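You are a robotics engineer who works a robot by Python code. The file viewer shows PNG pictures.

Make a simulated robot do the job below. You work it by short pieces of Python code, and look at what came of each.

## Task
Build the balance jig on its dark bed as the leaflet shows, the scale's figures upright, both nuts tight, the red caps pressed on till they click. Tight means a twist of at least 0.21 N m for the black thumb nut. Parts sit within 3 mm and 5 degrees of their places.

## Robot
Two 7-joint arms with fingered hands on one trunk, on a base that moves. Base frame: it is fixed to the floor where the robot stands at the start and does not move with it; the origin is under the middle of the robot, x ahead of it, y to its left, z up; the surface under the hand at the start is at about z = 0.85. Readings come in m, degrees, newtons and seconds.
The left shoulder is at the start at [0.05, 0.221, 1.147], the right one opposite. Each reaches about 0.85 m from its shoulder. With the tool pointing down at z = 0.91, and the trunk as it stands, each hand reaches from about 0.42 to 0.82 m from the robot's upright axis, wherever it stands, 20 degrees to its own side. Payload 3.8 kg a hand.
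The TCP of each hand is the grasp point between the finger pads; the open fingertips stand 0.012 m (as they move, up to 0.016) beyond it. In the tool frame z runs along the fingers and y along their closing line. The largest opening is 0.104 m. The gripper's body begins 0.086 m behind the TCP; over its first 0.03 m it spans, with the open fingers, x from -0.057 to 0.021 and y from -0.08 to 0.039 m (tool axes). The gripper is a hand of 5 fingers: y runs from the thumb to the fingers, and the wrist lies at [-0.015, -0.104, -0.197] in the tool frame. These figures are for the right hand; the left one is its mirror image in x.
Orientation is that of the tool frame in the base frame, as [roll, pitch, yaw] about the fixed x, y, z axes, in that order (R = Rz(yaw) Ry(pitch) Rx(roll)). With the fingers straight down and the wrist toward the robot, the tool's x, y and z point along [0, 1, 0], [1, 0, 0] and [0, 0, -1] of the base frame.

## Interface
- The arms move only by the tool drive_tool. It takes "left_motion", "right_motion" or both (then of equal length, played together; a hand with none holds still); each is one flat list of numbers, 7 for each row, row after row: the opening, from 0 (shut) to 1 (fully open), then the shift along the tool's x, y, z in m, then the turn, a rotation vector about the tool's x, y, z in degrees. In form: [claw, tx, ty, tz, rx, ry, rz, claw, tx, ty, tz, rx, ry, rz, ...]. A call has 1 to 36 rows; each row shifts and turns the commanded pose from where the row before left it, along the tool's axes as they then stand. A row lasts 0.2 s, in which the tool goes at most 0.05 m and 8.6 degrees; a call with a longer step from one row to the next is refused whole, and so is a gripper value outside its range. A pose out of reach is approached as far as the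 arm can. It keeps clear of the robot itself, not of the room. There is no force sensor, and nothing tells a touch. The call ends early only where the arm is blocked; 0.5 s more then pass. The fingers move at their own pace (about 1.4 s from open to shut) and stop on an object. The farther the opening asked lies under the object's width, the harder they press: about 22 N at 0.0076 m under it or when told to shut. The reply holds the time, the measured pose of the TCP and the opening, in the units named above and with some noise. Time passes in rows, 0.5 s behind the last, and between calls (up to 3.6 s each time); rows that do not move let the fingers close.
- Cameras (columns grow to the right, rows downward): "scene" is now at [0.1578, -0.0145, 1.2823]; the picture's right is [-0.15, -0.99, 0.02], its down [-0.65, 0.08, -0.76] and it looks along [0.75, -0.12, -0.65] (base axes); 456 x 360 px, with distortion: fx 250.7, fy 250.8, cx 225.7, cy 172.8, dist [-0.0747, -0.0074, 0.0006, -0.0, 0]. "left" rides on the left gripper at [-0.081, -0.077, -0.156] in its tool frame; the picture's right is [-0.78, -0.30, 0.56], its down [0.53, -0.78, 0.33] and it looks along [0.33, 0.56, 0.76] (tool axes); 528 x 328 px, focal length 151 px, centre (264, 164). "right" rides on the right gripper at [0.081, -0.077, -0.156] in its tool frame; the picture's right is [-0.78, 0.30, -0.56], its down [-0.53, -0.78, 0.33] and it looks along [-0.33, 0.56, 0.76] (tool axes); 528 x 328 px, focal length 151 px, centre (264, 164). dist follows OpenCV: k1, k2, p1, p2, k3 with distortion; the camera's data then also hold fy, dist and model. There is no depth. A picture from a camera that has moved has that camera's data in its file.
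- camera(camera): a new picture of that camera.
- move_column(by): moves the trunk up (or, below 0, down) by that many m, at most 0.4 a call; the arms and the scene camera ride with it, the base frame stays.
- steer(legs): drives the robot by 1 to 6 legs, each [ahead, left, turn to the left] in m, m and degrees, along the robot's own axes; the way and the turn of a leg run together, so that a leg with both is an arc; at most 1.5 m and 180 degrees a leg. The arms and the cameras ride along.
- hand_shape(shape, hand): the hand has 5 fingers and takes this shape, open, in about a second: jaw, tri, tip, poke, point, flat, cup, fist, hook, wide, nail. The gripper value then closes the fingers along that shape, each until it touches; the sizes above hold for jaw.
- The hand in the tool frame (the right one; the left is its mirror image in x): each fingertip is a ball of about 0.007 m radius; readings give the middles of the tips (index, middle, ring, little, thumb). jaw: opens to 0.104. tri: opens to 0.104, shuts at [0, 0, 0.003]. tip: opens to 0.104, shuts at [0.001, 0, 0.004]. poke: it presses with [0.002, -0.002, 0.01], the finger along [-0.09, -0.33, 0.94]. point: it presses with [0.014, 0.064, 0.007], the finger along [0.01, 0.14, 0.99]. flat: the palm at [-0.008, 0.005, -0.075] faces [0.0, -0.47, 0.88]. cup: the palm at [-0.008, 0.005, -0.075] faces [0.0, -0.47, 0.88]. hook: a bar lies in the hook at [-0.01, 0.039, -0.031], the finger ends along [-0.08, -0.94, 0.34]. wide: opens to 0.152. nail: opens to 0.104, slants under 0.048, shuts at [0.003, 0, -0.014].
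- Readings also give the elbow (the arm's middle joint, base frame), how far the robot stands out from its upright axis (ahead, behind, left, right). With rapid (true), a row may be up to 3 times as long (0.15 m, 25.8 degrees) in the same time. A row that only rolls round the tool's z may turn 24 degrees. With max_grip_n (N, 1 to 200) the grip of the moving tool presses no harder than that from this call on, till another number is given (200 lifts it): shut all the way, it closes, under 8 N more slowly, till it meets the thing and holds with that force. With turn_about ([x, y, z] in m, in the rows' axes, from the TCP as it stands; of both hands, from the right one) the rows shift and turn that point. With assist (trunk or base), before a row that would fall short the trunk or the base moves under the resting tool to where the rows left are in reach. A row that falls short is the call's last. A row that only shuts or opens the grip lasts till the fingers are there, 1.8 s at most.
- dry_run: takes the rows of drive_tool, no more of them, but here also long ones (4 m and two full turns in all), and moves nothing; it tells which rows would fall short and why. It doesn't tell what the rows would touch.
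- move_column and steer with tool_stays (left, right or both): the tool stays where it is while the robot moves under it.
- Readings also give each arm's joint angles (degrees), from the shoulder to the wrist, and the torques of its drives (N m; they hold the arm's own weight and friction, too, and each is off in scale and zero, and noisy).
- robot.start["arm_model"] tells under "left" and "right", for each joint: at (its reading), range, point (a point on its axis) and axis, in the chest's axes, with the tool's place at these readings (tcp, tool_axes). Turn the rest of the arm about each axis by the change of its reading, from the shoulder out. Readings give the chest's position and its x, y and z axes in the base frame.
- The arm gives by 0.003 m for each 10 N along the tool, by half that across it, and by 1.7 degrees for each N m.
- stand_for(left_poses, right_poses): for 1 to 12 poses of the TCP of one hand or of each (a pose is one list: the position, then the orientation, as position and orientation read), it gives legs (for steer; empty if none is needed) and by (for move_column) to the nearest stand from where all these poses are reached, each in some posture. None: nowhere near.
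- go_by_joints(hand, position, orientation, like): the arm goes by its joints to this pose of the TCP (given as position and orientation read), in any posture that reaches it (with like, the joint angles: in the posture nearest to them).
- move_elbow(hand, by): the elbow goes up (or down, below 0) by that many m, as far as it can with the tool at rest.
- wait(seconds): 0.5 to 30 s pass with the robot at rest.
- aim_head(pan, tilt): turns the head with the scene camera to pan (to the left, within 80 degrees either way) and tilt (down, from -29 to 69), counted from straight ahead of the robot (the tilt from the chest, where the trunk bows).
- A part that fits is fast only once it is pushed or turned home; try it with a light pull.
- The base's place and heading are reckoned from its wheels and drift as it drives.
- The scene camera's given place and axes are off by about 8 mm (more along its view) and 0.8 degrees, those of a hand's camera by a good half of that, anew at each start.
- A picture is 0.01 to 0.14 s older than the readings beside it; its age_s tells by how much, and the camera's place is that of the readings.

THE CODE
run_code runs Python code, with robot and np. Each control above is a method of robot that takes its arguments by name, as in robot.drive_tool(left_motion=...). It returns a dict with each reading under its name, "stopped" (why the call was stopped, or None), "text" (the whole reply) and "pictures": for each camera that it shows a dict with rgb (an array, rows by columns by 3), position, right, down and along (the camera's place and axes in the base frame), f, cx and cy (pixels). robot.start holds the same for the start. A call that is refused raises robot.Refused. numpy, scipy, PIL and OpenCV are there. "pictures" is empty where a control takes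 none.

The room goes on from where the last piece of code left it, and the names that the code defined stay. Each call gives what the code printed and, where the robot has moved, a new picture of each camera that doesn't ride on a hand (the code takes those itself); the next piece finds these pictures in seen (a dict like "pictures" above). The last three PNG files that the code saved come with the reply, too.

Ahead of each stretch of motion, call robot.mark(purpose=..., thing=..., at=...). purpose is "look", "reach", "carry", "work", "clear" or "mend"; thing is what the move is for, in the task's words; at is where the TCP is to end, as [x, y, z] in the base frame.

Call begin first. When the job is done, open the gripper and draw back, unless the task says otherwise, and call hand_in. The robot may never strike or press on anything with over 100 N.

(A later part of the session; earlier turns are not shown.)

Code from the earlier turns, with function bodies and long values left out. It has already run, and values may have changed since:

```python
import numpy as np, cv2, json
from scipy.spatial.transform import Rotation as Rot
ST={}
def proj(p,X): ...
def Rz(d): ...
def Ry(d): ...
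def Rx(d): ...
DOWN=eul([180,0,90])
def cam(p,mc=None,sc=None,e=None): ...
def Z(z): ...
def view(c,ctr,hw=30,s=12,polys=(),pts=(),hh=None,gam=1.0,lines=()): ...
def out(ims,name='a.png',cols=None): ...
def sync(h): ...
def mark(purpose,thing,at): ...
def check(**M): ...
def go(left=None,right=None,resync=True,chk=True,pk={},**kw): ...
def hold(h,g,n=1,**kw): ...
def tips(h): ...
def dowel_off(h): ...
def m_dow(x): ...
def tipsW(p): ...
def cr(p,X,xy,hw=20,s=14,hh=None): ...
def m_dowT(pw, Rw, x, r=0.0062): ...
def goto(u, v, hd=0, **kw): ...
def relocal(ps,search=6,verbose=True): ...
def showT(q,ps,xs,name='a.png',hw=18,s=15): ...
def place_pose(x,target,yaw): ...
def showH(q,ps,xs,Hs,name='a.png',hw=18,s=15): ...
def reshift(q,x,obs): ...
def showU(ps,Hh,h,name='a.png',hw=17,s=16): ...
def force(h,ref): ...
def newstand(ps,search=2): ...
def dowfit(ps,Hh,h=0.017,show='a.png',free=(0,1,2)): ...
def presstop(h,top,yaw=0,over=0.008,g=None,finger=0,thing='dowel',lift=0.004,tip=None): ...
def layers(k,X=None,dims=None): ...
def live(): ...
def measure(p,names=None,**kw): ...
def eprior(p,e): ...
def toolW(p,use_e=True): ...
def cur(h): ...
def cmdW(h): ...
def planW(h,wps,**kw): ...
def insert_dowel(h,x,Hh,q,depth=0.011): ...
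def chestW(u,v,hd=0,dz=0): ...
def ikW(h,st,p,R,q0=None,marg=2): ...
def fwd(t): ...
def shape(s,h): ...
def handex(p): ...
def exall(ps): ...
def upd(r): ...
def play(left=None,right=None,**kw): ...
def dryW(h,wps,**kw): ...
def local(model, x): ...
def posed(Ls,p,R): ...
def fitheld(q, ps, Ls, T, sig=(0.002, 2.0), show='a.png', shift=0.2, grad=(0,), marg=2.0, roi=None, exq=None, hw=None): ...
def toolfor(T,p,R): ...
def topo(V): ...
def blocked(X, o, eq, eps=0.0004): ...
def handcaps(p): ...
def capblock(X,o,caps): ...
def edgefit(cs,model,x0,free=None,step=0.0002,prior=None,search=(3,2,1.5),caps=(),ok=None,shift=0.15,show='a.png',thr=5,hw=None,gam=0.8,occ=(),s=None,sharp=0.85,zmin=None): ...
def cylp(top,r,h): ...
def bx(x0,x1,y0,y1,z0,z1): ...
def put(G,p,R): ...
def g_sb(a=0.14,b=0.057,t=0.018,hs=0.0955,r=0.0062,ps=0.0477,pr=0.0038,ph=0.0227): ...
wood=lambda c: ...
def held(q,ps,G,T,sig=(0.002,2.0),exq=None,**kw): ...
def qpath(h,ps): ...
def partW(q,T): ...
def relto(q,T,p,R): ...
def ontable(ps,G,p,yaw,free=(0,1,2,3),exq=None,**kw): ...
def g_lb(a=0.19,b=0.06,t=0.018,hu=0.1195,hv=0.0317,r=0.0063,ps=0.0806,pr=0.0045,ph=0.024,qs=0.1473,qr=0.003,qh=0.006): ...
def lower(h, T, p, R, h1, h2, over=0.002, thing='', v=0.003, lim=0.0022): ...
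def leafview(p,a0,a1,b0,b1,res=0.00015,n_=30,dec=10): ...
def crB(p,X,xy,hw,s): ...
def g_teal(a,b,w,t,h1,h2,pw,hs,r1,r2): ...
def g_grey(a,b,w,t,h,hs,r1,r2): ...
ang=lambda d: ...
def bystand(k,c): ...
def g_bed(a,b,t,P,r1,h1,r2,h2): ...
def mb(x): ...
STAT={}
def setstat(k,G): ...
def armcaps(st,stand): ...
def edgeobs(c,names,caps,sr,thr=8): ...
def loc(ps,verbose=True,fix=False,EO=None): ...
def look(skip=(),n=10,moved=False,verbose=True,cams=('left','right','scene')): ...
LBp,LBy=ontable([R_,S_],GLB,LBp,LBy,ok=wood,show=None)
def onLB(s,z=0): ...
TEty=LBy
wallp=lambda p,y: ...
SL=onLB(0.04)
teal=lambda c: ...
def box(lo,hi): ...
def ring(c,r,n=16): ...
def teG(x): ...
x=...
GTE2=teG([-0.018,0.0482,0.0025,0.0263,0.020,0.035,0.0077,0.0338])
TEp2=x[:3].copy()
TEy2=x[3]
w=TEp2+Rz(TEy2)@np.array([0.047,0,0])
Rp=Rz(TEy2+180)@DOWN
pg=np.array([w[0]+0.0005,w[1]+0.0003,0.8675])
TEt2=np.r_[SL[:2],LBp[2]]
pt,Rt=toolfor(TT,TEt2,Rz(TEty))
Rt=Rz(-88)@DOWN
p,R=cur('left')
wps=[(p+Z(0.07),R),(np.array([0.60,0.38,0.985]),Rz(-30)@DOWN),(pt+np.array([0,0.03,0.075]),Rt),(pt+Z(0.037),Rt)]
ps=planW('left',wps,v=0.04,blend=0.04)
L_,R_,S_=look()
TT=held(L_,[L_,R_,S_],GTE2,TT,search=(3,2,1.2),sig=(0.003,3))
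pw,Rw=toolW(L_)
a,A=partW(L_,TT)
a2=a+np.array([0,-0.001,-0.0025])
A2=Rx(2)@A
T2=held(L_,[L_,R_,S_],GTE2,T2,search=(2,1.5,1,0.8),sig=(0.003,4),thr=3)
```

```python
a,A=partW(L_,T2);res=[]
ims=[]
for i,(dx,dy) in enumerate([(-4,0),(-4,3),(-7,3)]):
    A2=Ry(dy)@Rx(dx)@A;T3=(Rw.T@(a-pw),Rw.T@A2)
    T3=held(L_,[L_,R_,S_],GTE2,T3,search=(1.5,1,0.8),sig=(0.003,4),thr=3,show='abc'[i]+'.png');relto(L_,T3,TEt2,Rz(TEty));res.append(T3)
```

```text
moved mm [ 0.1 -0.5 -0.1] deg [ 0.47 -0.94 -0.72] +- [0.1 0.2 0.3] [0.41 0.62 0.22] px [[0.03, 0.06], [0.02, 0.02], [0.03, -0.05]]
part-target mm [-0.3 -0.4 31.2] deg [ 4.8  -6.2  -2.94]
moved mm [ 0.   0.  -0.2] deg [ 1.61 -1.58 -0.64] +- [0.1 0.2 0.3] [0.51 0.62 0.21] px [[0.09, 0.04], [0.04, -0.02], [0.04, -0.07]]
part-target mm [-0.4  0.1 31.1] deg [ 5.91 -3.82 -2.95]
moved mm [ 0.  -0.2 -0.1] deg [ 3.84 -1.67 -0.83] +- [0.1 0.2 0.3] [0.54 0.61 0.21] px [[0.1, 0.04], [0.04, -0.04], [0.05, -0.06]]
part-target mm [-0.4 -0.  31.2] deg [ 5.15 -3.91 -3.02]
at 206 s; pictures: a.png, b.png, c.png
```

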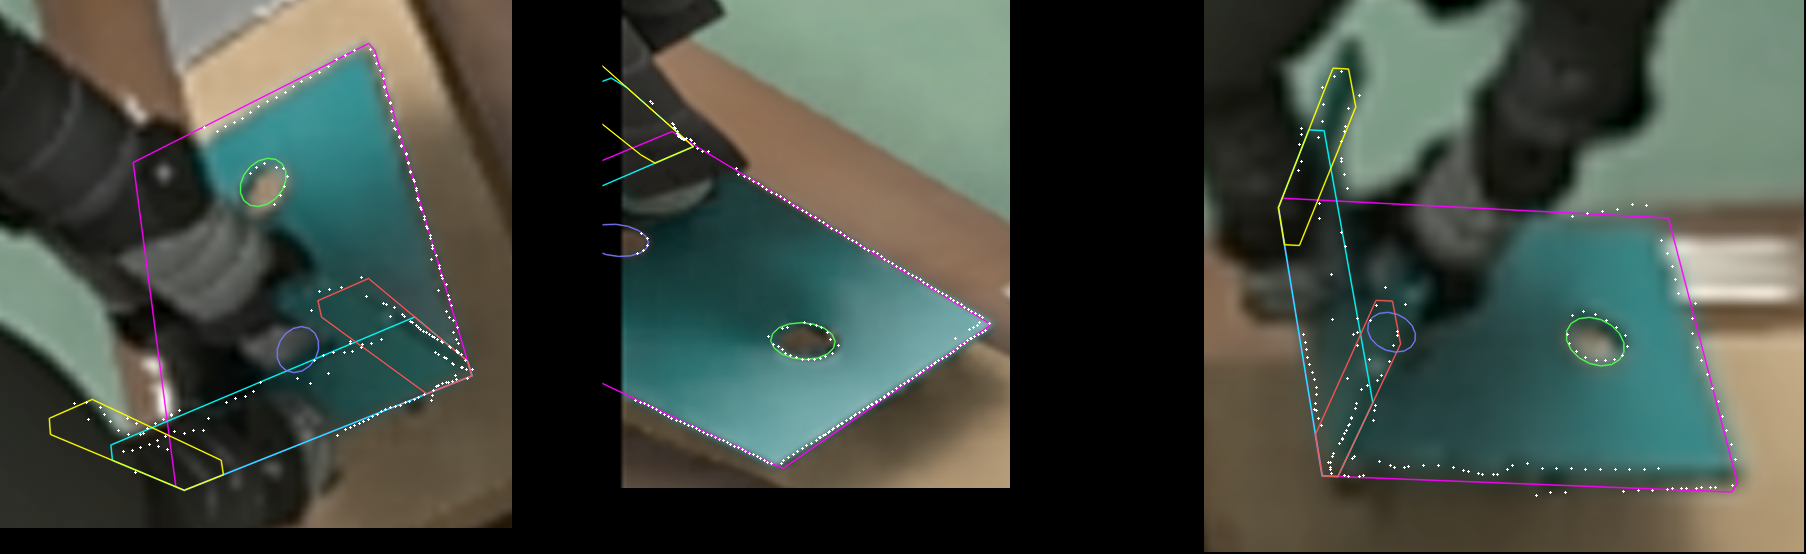

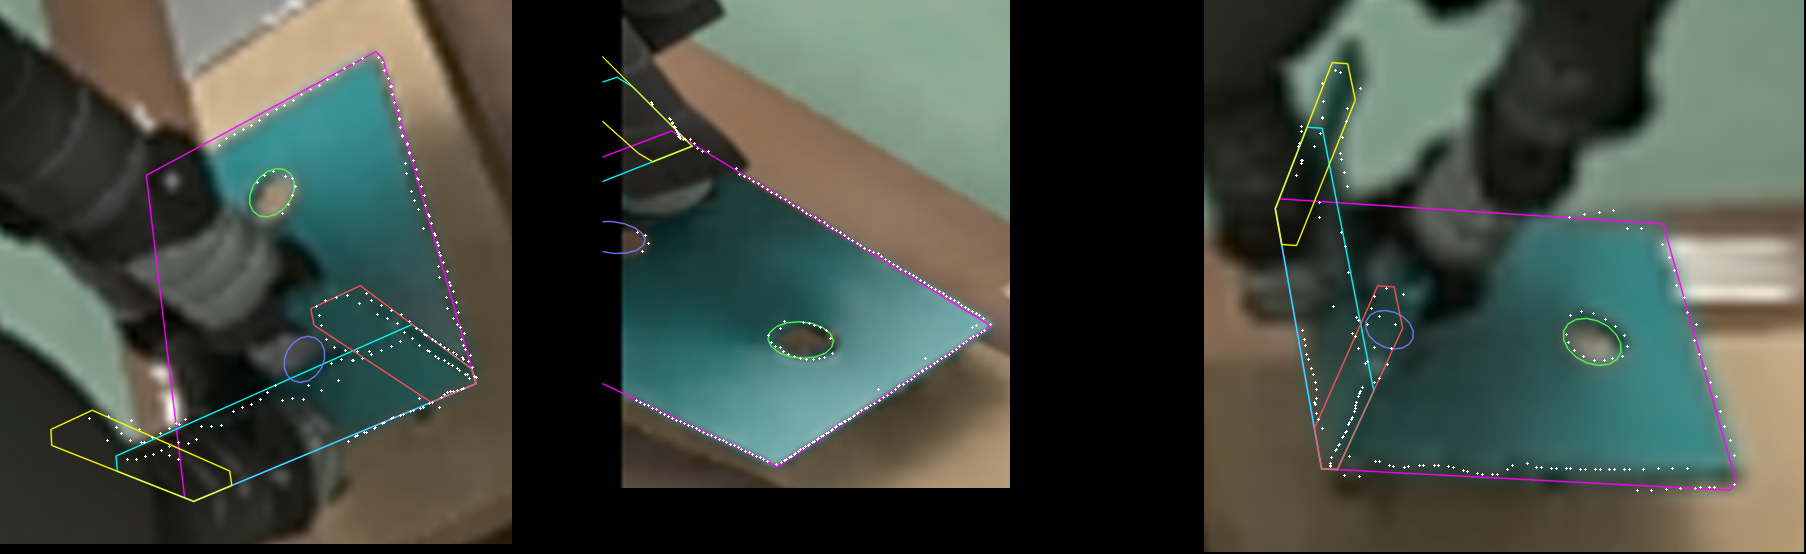

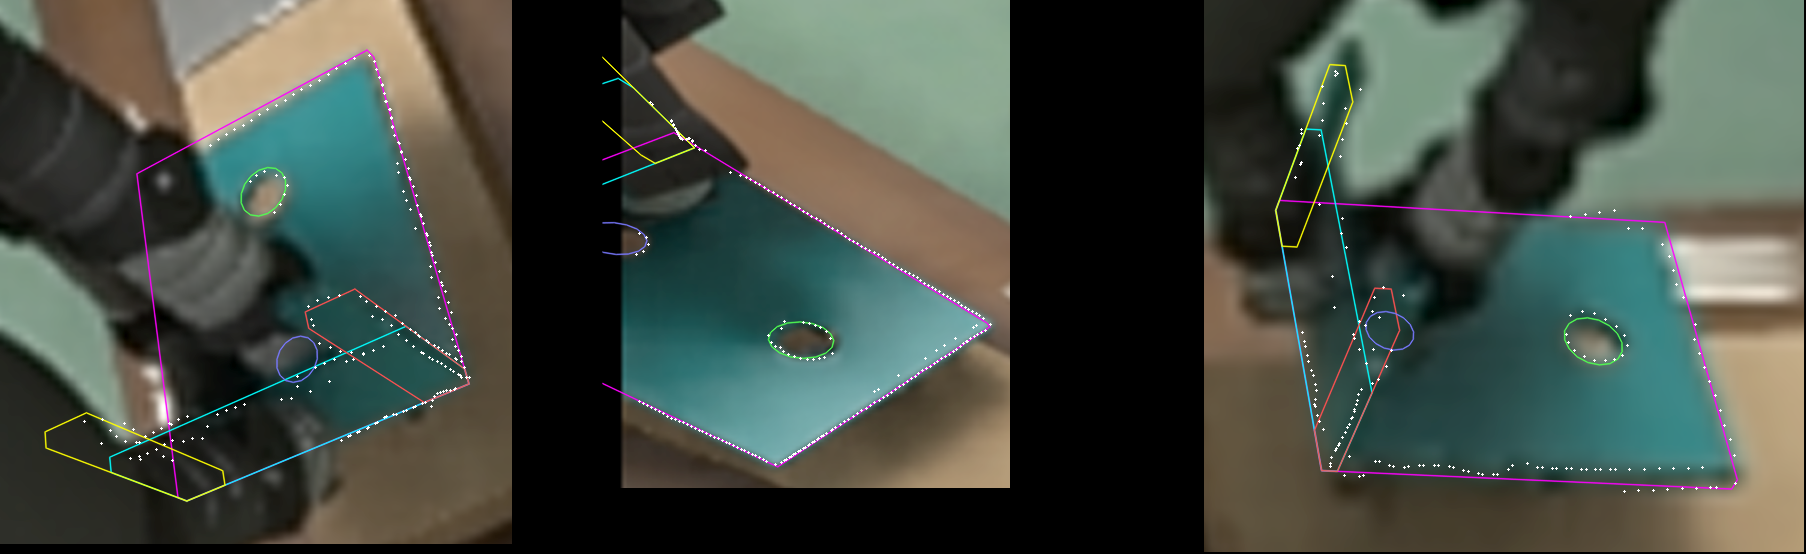

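```python
TT=res[2]
pt,Rt=toolfor(TT,TEt2,Rz(TEty));mark('carry','teal bracket',pt)
go(left=[(pt+Z(0.029),Rt)],pk=dict(v=0.004,w=2.5))
L_,R_,S_=look()
TT=held(L_,[L_,R_,S_],GTE2,TT,search=(1.5,1,0.8),sig=(0.002,2),thr=3);relto(L_,TT,TEt2,Rz(TEty))
```

```text
left W [ 0.4776 -0.0674  0.9408] yaw/tilt [ -6.8  -0.8 -85.2] w 0.0 | err mm [ 2.1  1.5 -0.6] deg [ 0.2 -0.2 -0.3] q [ 70  14 -60  92  79 -72 -18]
stand 44 base [0.0272 0.0593]
  left pts 0 edges 289 med 0.16 tcp off [-1.  -0.9  0.7]
  right pts 2 edges 318 med 0.25 tcp off [-0.5  1.  -0.1]
  scene pts 1 edges 578 med 0.19
moved mm [ 0.1  0.1 -0.5] deg [1.18 1.19 0.6 ] +- [0.1 0.2 0.3] [0.35 0.43 0.18] px [[-0.02, 0.13], [-0.01, 0.08], [0.09, -0.1]]
part-target mm [ 0.7  1.3 27.9] deg [1.3  1.23 0.31]
at 207 s; pictures: scene, a.png
```

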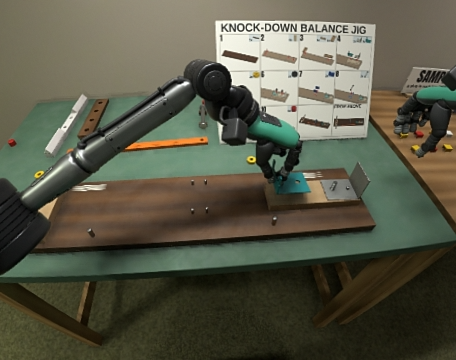

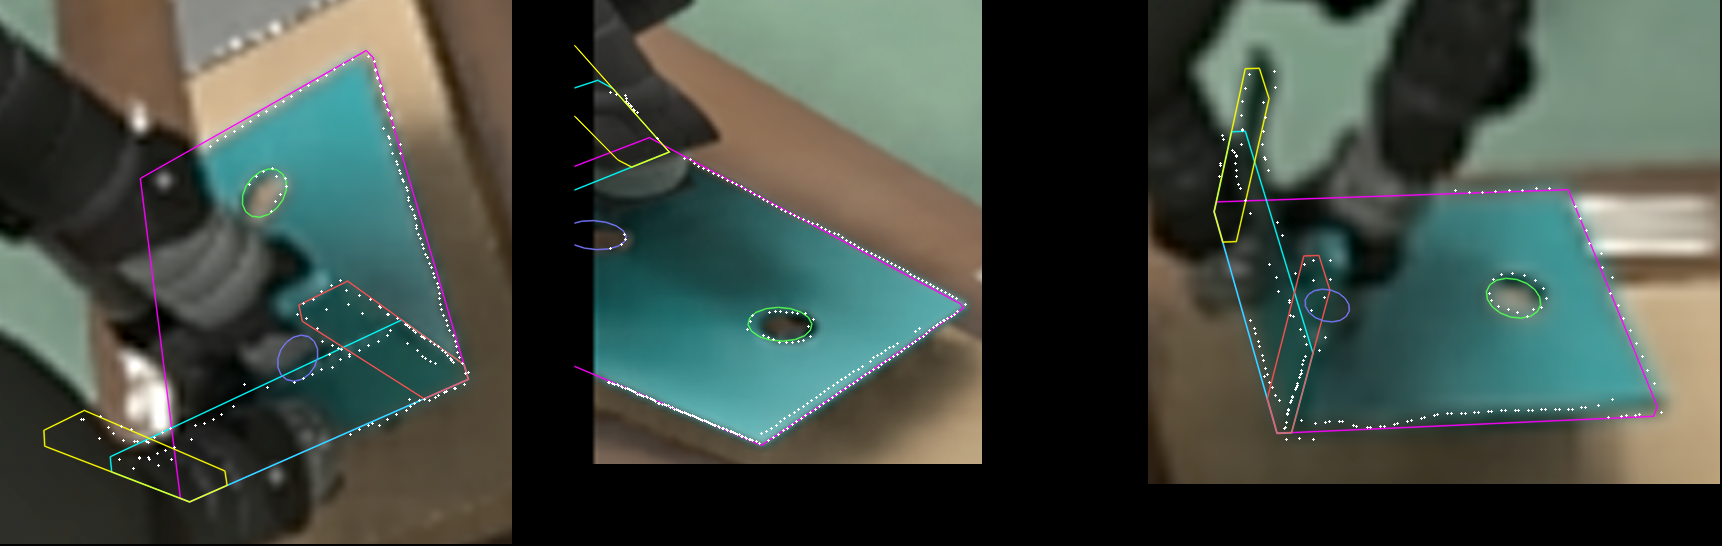

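```python
pt,Rt=toolfor(TT,TEt2,Rz(TEty));ref=dict(ST);mark('work','teal bracket',pt)
go(left=[(pt+Z(0.0268),Rt),(pt+Z(0.019),Rt)],pk=dict(v=0.003,blend=0.002));print(force('left',ref)[0].round(1))
L_,R_,S_=look()
TT=held(L_,[L_,R_,S_],GTE2,TT,search=(1.5,1,0.8),sig=(0.002,2),thr=3);relto(L_,TT,TEt2,Rz(TEty))
```

```text
left W [ 0.4737 -0.0688  0.9307] yaw/tilt [ -7.6  -2.5 -85.1] w 0.0 | err mm [-1.8 -0.2 -0.2] deg [-0.2  0.4  0.4] q [ 68  15 -60  93  78 -70 -19]
[ 1.5 -4.6 -3.2]
stand 45 base [0.0274 0.0594]
  left pts 0 edges 286 med 0.24 tcp off [-0.1 -0.9  1.3]
  right pts 2 edges 329 med 0.24 tcp off [-0.6  1.  -0.1]
  scene pts 1 edges 594 med 0.18
moved mm [ 0.8 -0.4  2.3] deg [-1.92  0.65  0.91] +- [0.2 0.2 0.4] [0.49 0.6  0.22] px [[-0.05, 0.06], [-0.0, 0.05], [0.04, -0.06]]
part-target mm [ 0.3 -0.7 21.9] deg [-2.17  0.82  1.27]
at 209 s; pictures: scene, a.png
```

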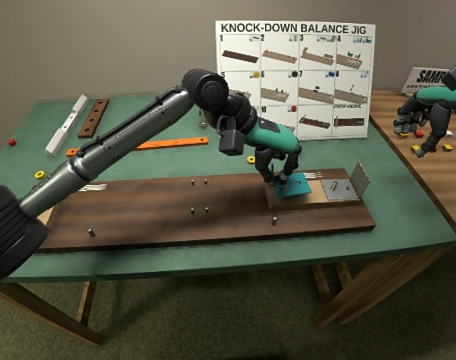

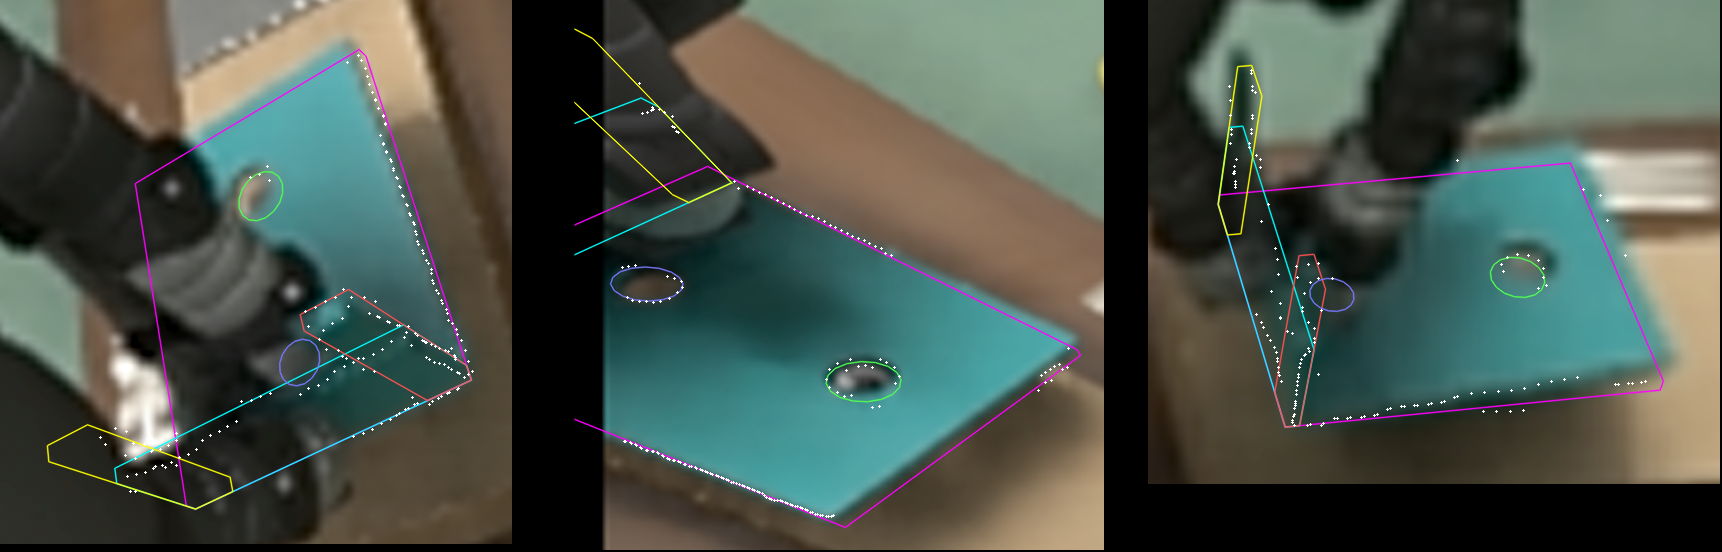

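```python
pw,Rw=toolW(L_);a,A=partW(L_,TT)
T3=(Rw.T@(a+Z(0.003)-pw),Rw.T@Rx(-4)@A)
T3=held(L_,[L_,R_,S_],GTE2,T3,search=(2,1.5,1,0.8),sig=(0.003,3),thr=3);relto(L_,T3,TEt2,Rz(TEty))
ims=[];a,A=partW(L_,T3)
for q in (L_,R_,S_):
    c=cam(q);uv=proj(c,(SL+Z(0.0257))[None])[0]
    ims.append(view(c,uv,hw=10,s=26,gam=0.8));
for q in (L_,R_,S_):
    c=cam(q);uv=proj(c,(SL+Z(0.0257))[None])[0]
    ims.append(view(c,uv,hw=10,s=26,gam=0.8,polys=[ring(SL+Z(0.0257),0.004),a+ring([0,0,0.0025],0.0048)@A.T,a+ring([0,0,0.0],0.0048)@A.T]))
out(ims,'b.png',3)
```

```text
moved mm [-0.2 -0.4  0.4] deg [ 0.29 -2.91  0.77] +- [0.1 0.2 0.3] [0.44 0.5  0.21] px [[-0.07, 0.13], [-0.01, 0.09], [0.08, -0.08]]
part-target mm [ 0.1 -1.  25.3] deg [-5.91 -2.09  1.85]
at 209 s; pictures: a.png, b.png
```

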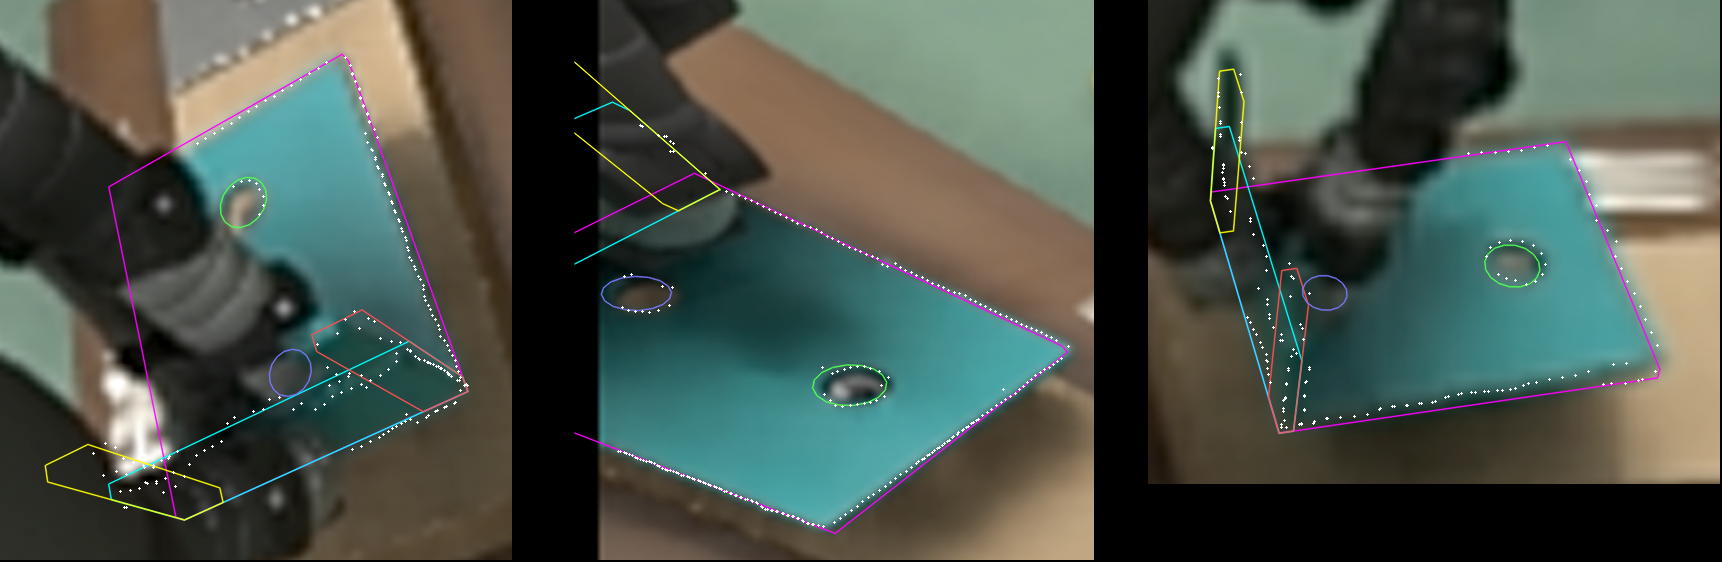

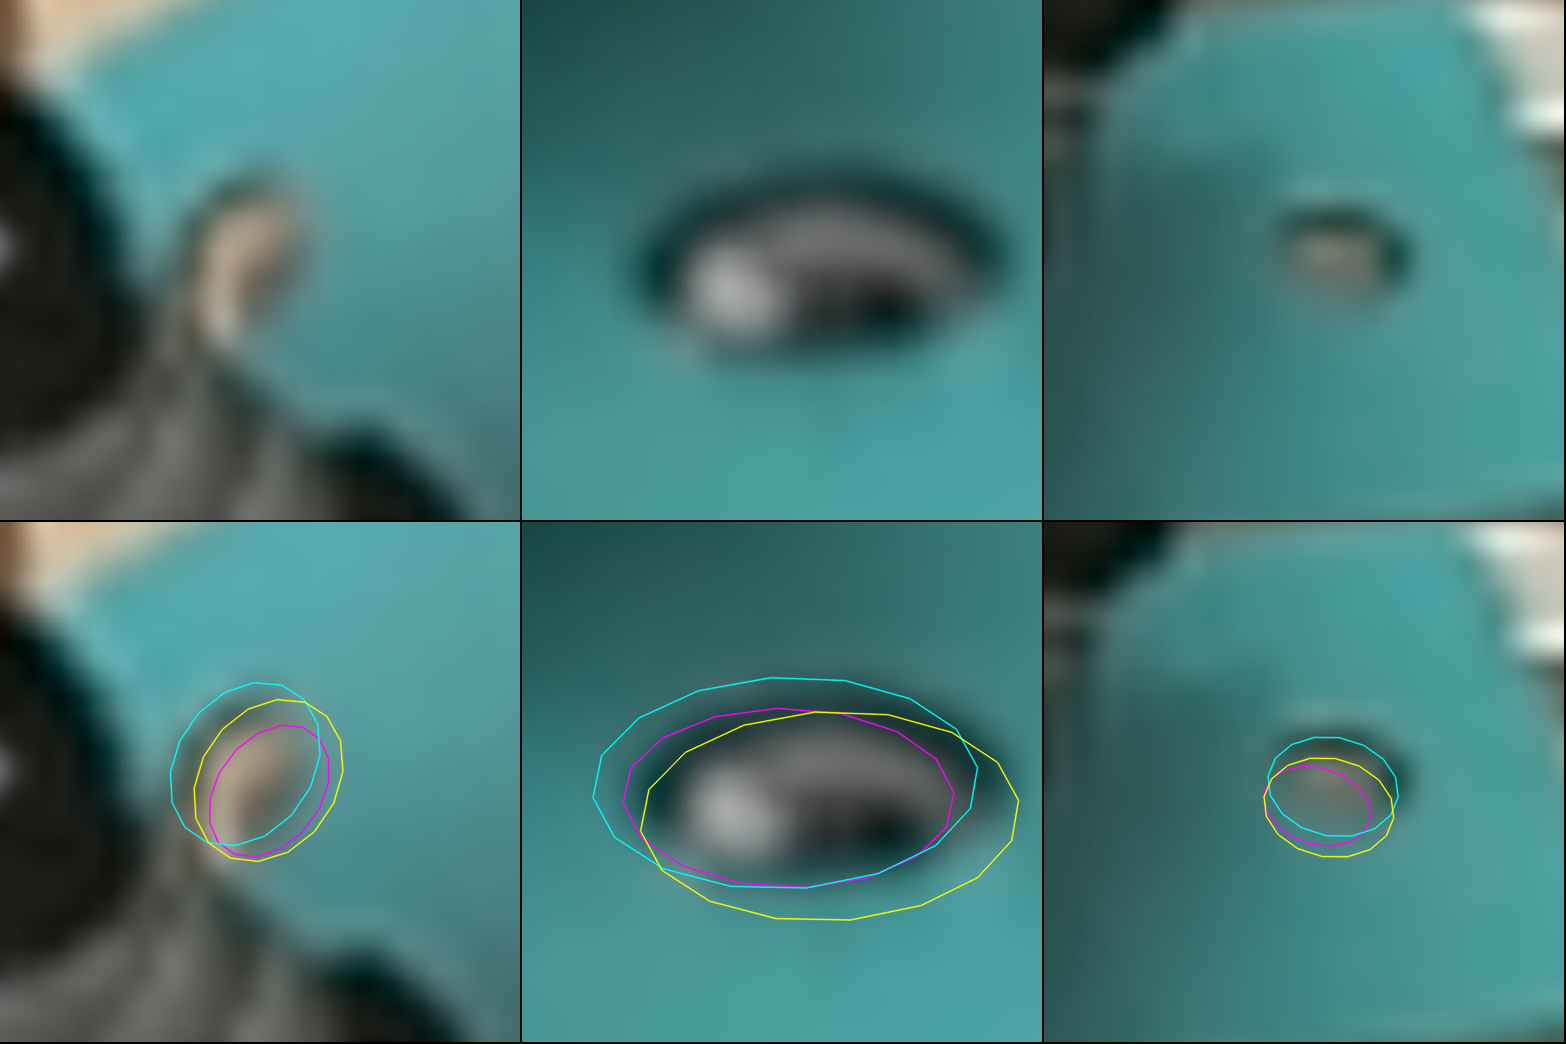

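```python
ims=[]
for k,cn in[(39,'left'),(40,'left'),(40,'right'),(41,'right'),(41,'scene'),(39,'right')]:
    q=bystand(k,cn);c=cam(q)
    uv=proj(c,(SL+Z(0.015))[None])[0];sc=c['f']/((SL-c['position'])@c['along']);hw=int(max(14,sc*0.022));
    ims.append(view(c,uv,hw=hw,s=int(260/hw),gam=0.8,polys=[ring(SL+Z(0.0257),0.004),ring(SL,0.004)]))
out(ims,'a.png',3)
```

```text
at 209 s; pictures: a.png
```

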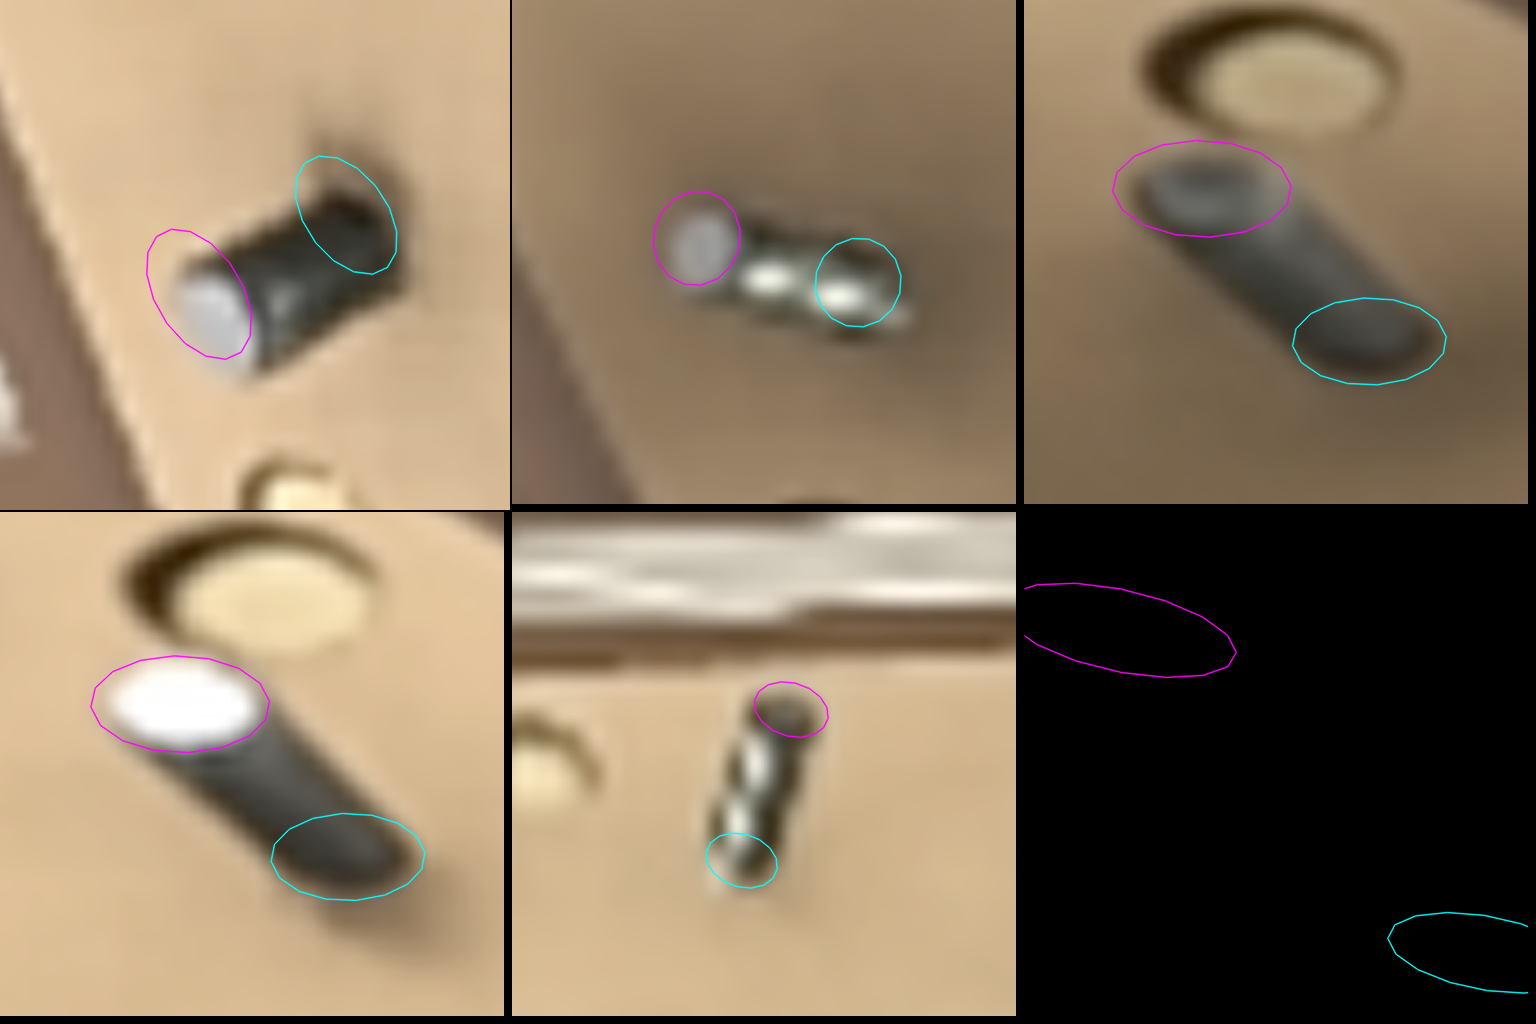

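```python
def topview(q,ctr,z,hw=0.009,res=0.00004,gam=0.8):
    c=cam(q);n=int(2*hw/res);g=(np.arange(n)-n/2+.5)*res
    X=np.stack([ctr[0]-g[:,None]+0*g[None],ctr[1]-g[None]+0*g[:,None],np.full((n,n),z)],2).reshape(-1,3)
    uv=proj(c,X).reshape(n,n,2).astype(np.float32)
    im=cv2.remap(c['rgb'],uv[...,0],uv[...,1],cv2.INTER_CUBIC);im=np.ascontiguousarray((255*(im/255.)**gam).astype(np.uint8))
    return im
def tv(q,ctr,z,rs=(0.004,),hw=0.009,res=0.00004,gam=0.8):
    im=topview(q,ctr,z,hw,res,gam);n=im.shape[0]
    for r in rs: cv2.circle(im,(n*8,n*8),int(r/res*16),(255,0,255),1,cv2.LINE_AA,4)
    for k in range(-int(hw*1000),int(hw*1000)+1):
        x=int(n/2+k*0.001/res);cv2.line(im,(x,n//2-3),(x,n//2+3),(255,255,0),1);cv2.line(im,(n//2-3,x),(n//2+3,x),(255,255,0),1)
    return im
zt=SL[2]+0.0257
out([tv(bystand(41,'right'),SL,zt),tv(bystand(41,'scene'),SL,zt),tv(bystand(40,'left'),SL,zt)]+[tv(q,SL,zt+0.0025,(0.0048,)) for q in(R_,S_,L_)],'a.png',3)
```

```text
at 209 s; pictures: a.png
```

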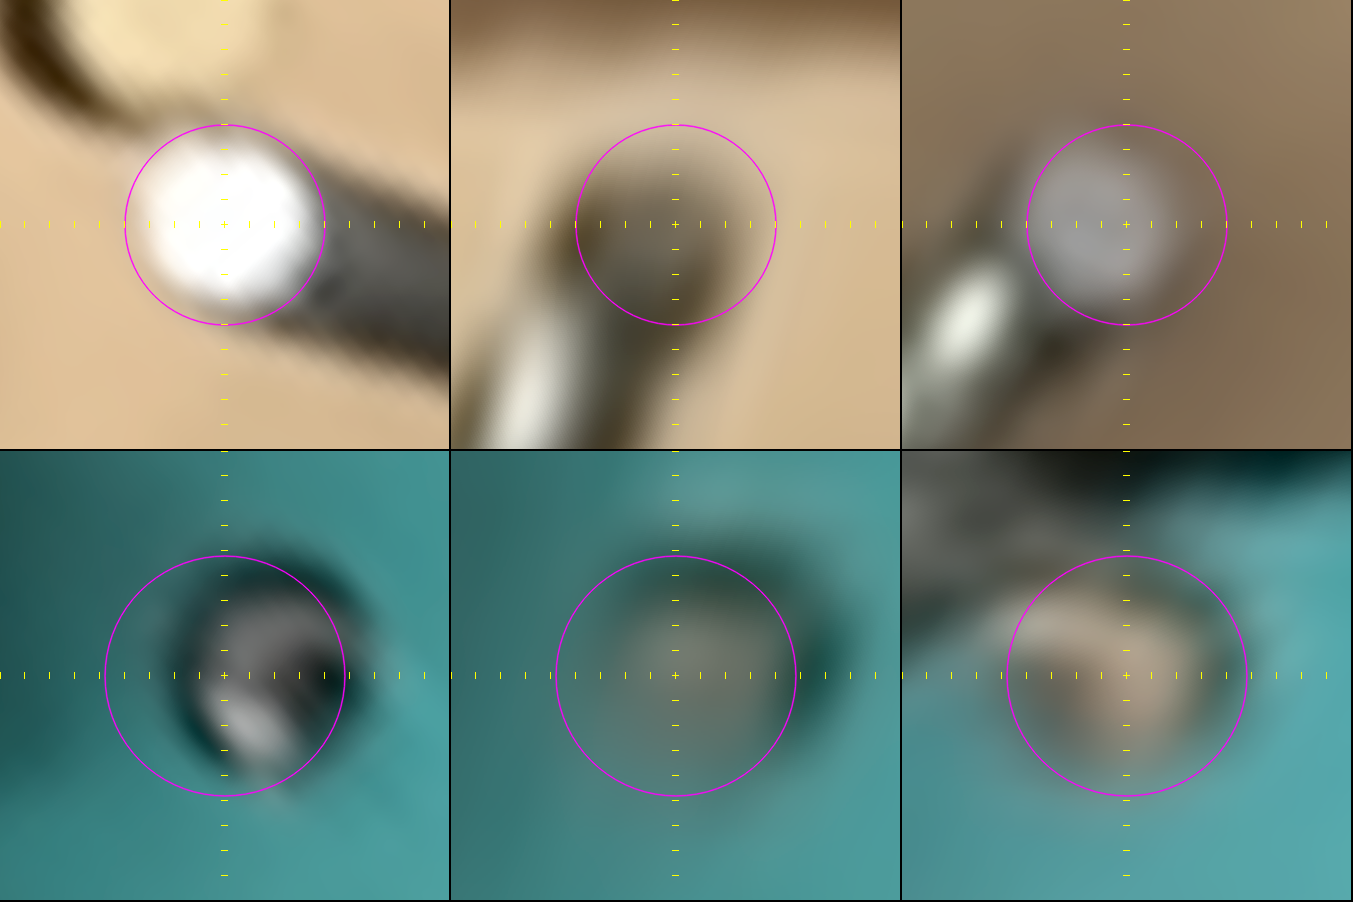

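```python
p,R=cur('left');ref=dict(ST);mark('work','teal bracket',p+np.array([-0.0006,0.002,0]))
go(left=[(p+np.array([-0.0006,0.002,0.0]),R)],pk=dict(v=0.0012,blend=0.001));print(force('left',ref)[0].round(1))
L_,R_,S_=look()
T3=held(L_,[L_,R_,S_],GTE2,T3,search=(4,3,2,1.5,1,0.8),sig=(0.003,4),thr=3);relto(L_,T3,TEt2,Rz(TEty))
```

```text
left W [ 0.4752 -0.0675  0.9334] yaw/tilt [ -7.4  -2.7 -85.3] w 0.0 | err mm [ 1.1 -0.7  2. ] deg [ 0.  -0.1 -0.1] q [ 68  16 -60  94  78 -70 -19]
[-1.4  5.9  3.5]
stand 46 base [0.0271 0.0595]
  left pts 0 edges 286 med 0.18 tcp off [-0.7 -0.4  0.3]
  right pts 2 edges 320 med 0.25 tcp off [-0.5  0.9 -0. ]
  scene pts 1 edges 593 med 0.19
moved mm [ 0.1  0.5 -5.1] deg [ 4.92 -0.   -0.16] +- [0.1 0.2 0.3] [0.41 0.54 0.19] px [[-0.07, 0.13], [0.01, 0.11], [0.01, -0.08]]
part-target mm [-0.2  1.5 21. ] deg [-0.8  -2.06  1.52]
at 210 s; pictures: scene, a.png
```

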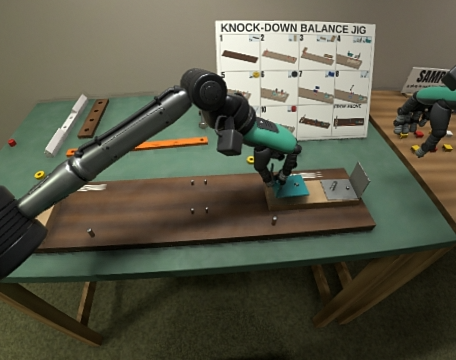

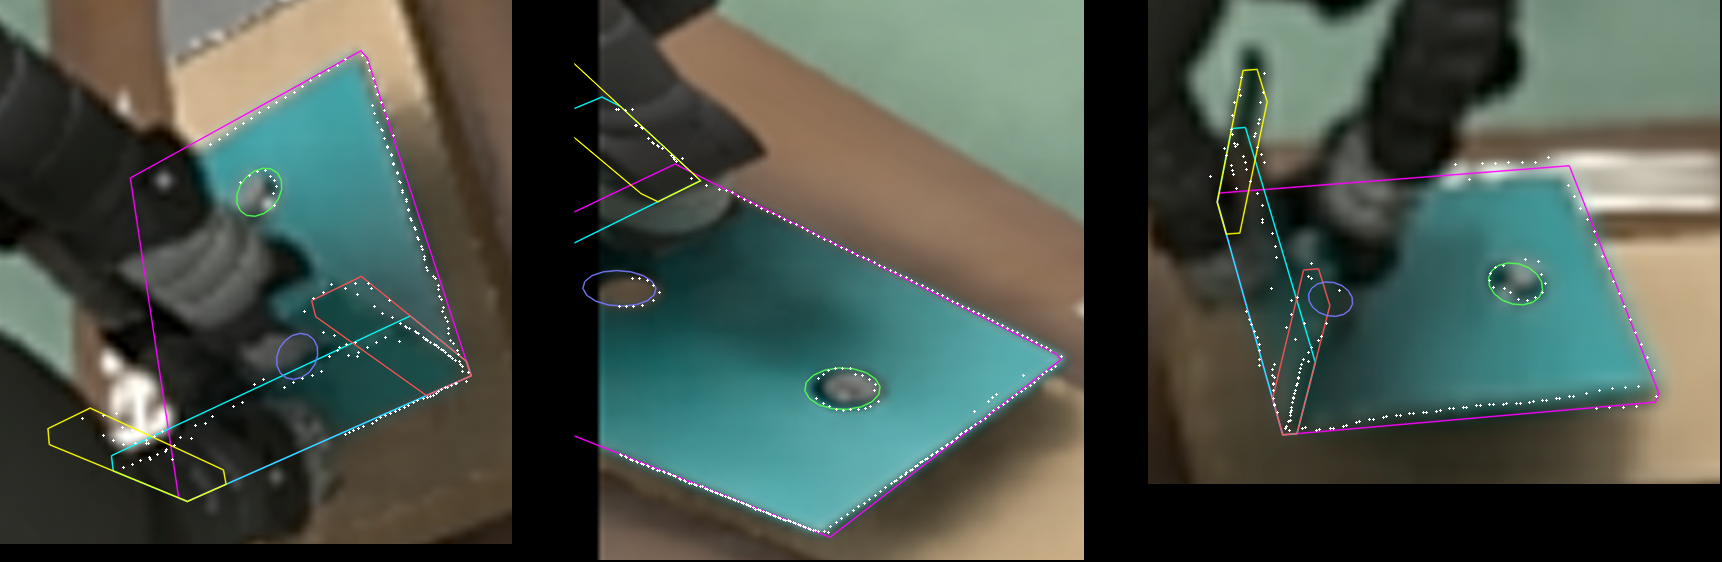

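```python
TT=T3;TEt3=TEt2+np.array([0,0.0008,0])
pt,Rt=toolfor(TT,TEt3,Ry(-0.7)@Rz(TEty));ref=dict(ST);mark('work','teal bracket',pt)
go(left=[(pt+Z(0.009),Rt),(pt+Z(0.003),Rt)],pk=dict(v=0.003,blend=0.002));print(force('left',ref)[0].round(1))
L_,R_,S_=look()
T3=held(L_,[L_,R_,S_],GTE2,TT,search=(3,2,1.5,1,0.8),sig=(0.003,4),thr=3);relto(L_,T3,TEt2,Rz(TEty))
```

```text
left W [ 0.4765 -0.068   0.9143] yaw/tilt [ -7.7  -1.  -86.5] w 0.0 | err mm [ 0.3 -0.2 -0.7] deg [-0.1 -0.3  0.1] q [ 67  14 -61  91  79 -70 -22]
[-1.4 -1.9 -1.1]
stand 47 base [0.0273 0.0596]
  left pts 0 edges 290 med 0.25 tcp off [-1.  -0.6  0.9]
  right pts 2 edges 325 med 0.34 tcp off [-0.4  0.9 -0. ]
  scene pts 1 edges 626 med 0.19
moved mm [-2.2  0.9  1.1] deg [ 0.41  0.32 -2.22] +- [0.1 0.2 0.3] [0.41 0.61 0.2 ] px [[-0.08, 0.05], [-0.02, 0.06], [0.01, -0.0]]
part-target mm [-1.9  1.2  4.2] deg [ 0.23 -0.63 -2.1 ]
at 212 s; pictures: scene, a.png
```

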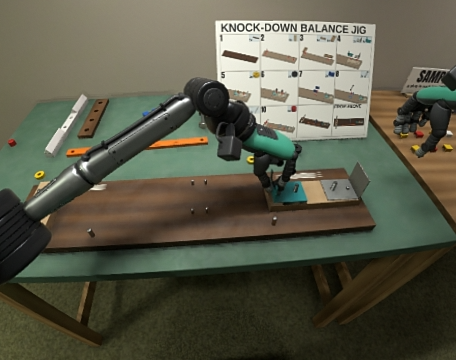

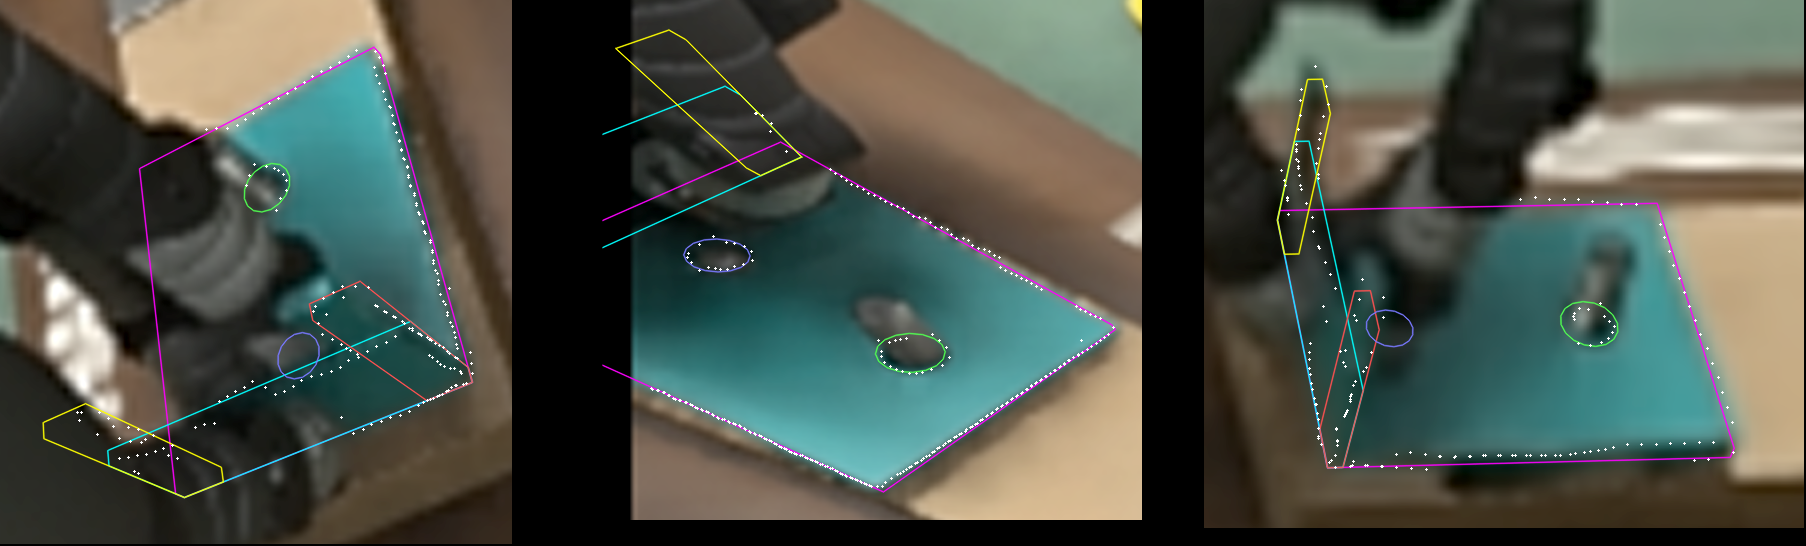

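```python
PL=onLB(0.0737);a,A=partW(L_,T3);zt=a[2]+0.0025
out([tv(bystand(41,'right'),PL,PL[2]+0.006,(0.003,)),tv(bystand(41,'scene'),PL,PL[2]+0.006,(0.003,)),tv(bystand(40,'left'),PL,PL[2]+0.006,(0.003,))]+[tv(q,PL,zt,(0.0039,),gam=0.5) for q in(R_,S_,L_)],'a.png',3)
ims=[]
for q in (L_,R_,S_):
    c=cam(q);uv=proj(c,np.array([SL+np.array([0,0.01,0.0])]))[0];ims.append(view(c,uv,hw=48,s=6,gam=0.7,polys=list(STAT['lb'][0])))
out(ims,'b.png')
```

```text
at 212 s; pictures: a.png, b.png
```

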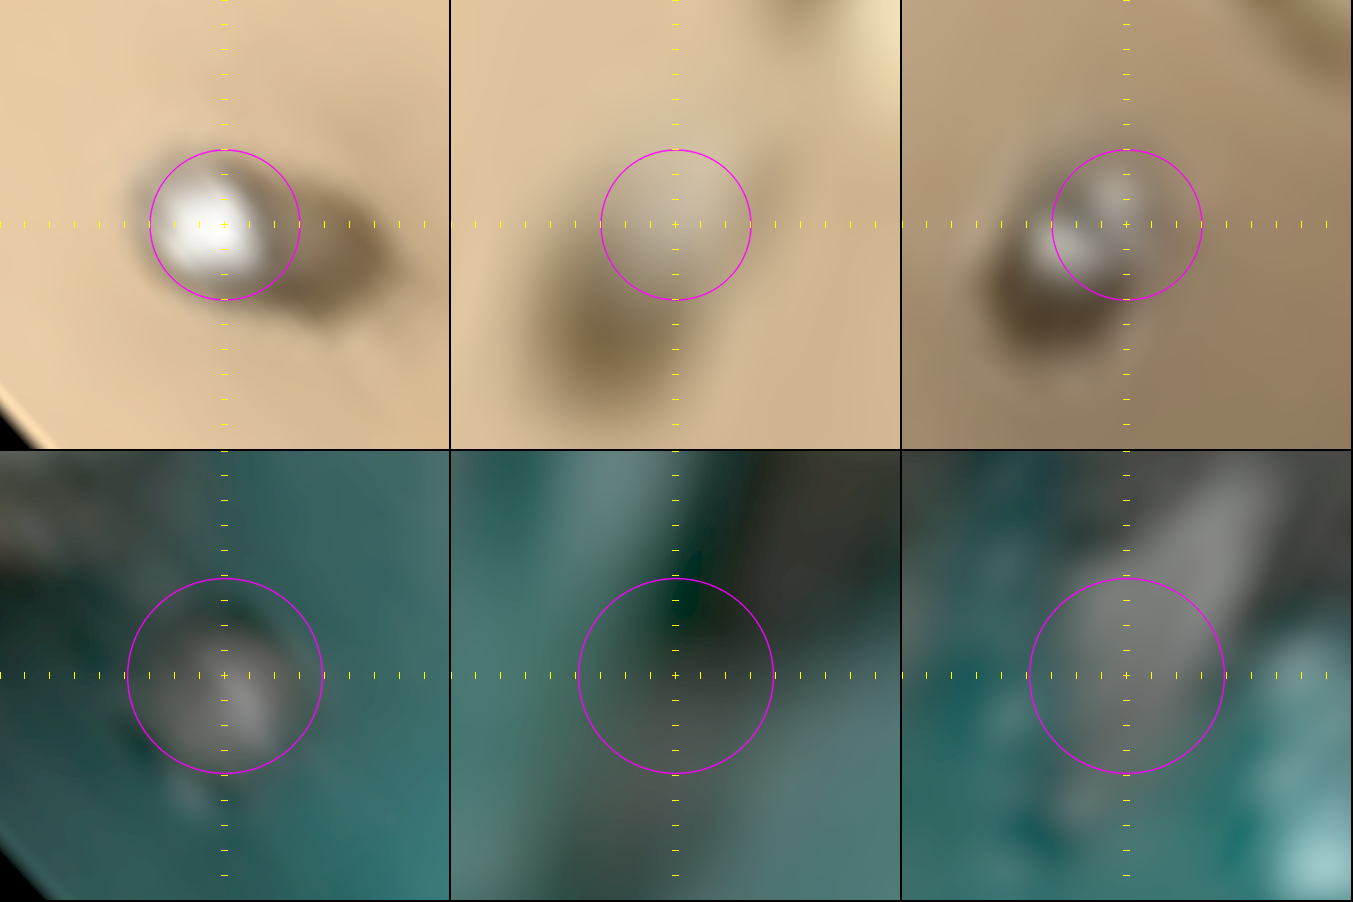

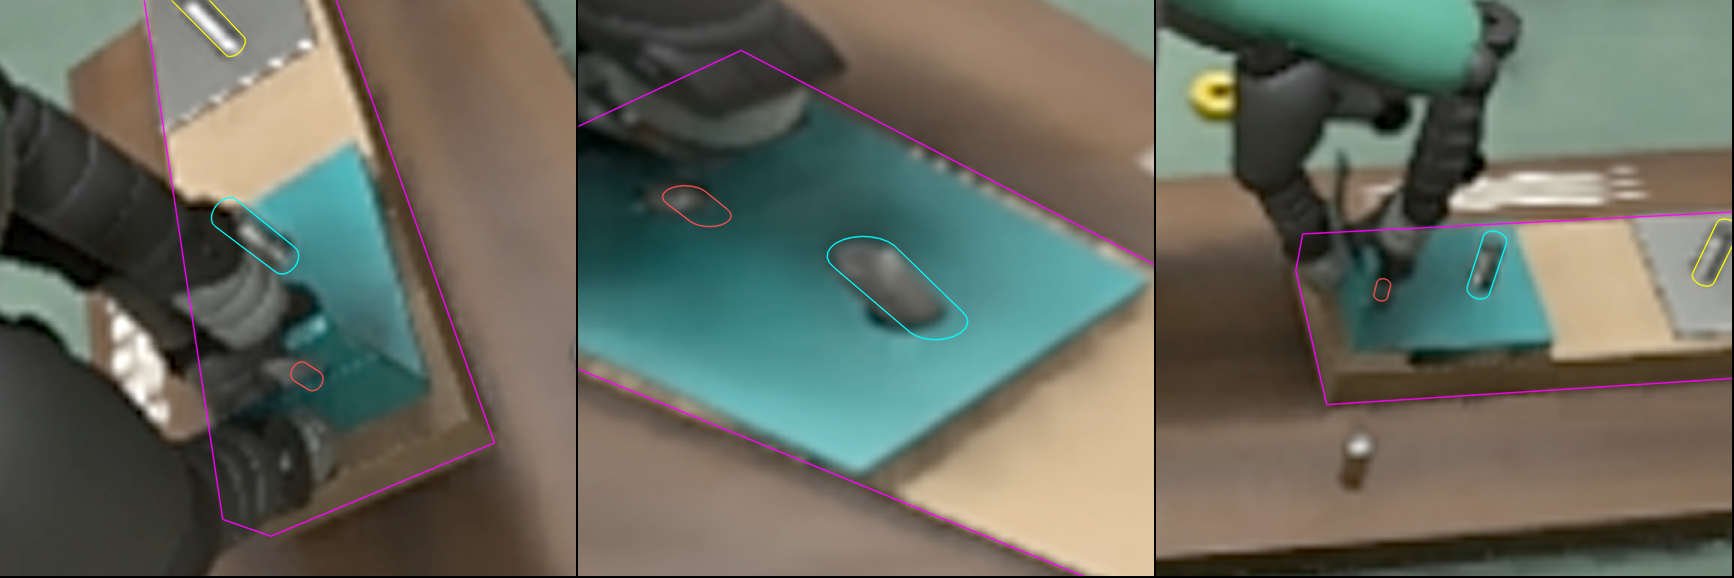

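```python
p,R=cur('left');ref=dict(ST);mark('work','teal bracket',p-Z(0.004))
go(left=[(p+np.array([0.0003,0,-0.005]),R)],pk=dict(v=0.003));print(force('left',ref)[0].round(1))
L_,R_,S_=look()
T3=held(L_,[L_,R_,S_],GTE2,T3,search=(3,2,1.5,1,0.8),sig=(0.003,4),thr=3);relto(L_,T3,TEt2,Rz(TEty))
```

```text
left W [ 0.4758 -0.0679  0.9098] yaw/tilt [ -7.8  -1.2 -86.6] w 0.0 | err mm [-0.8  0.3 -0.2] deg [-0.1 -0.  -0. ] q [ 67  15 -61  90  78 -70 -23]
[ 1.3  1.  -2.8]
stand 48 base [0.0271 0.0595]
  left pts 0 edges 291 med 0.17 tcp off [-0.7 -1.   1.3]
  right pts 2 edges 325 med 0.20 tcp off [-1.   0.6 -0.4]
  scene pts 1 edges 624 med 0.19
moved mm [-0.5 -0.2 -0.5] deg [-0.03 -0.67  2.19] +- [0.1 0.2 0.3] [0.37 0.63 0.21] px [[0.05, 0.02], [0.01, -0.02], [0.06, -0.04]]
part-target mm [-2.8  0.8 -0.8] deg [ 0.01 -1.39  0.03]
at 213 s; pictures: scene, a.png
```

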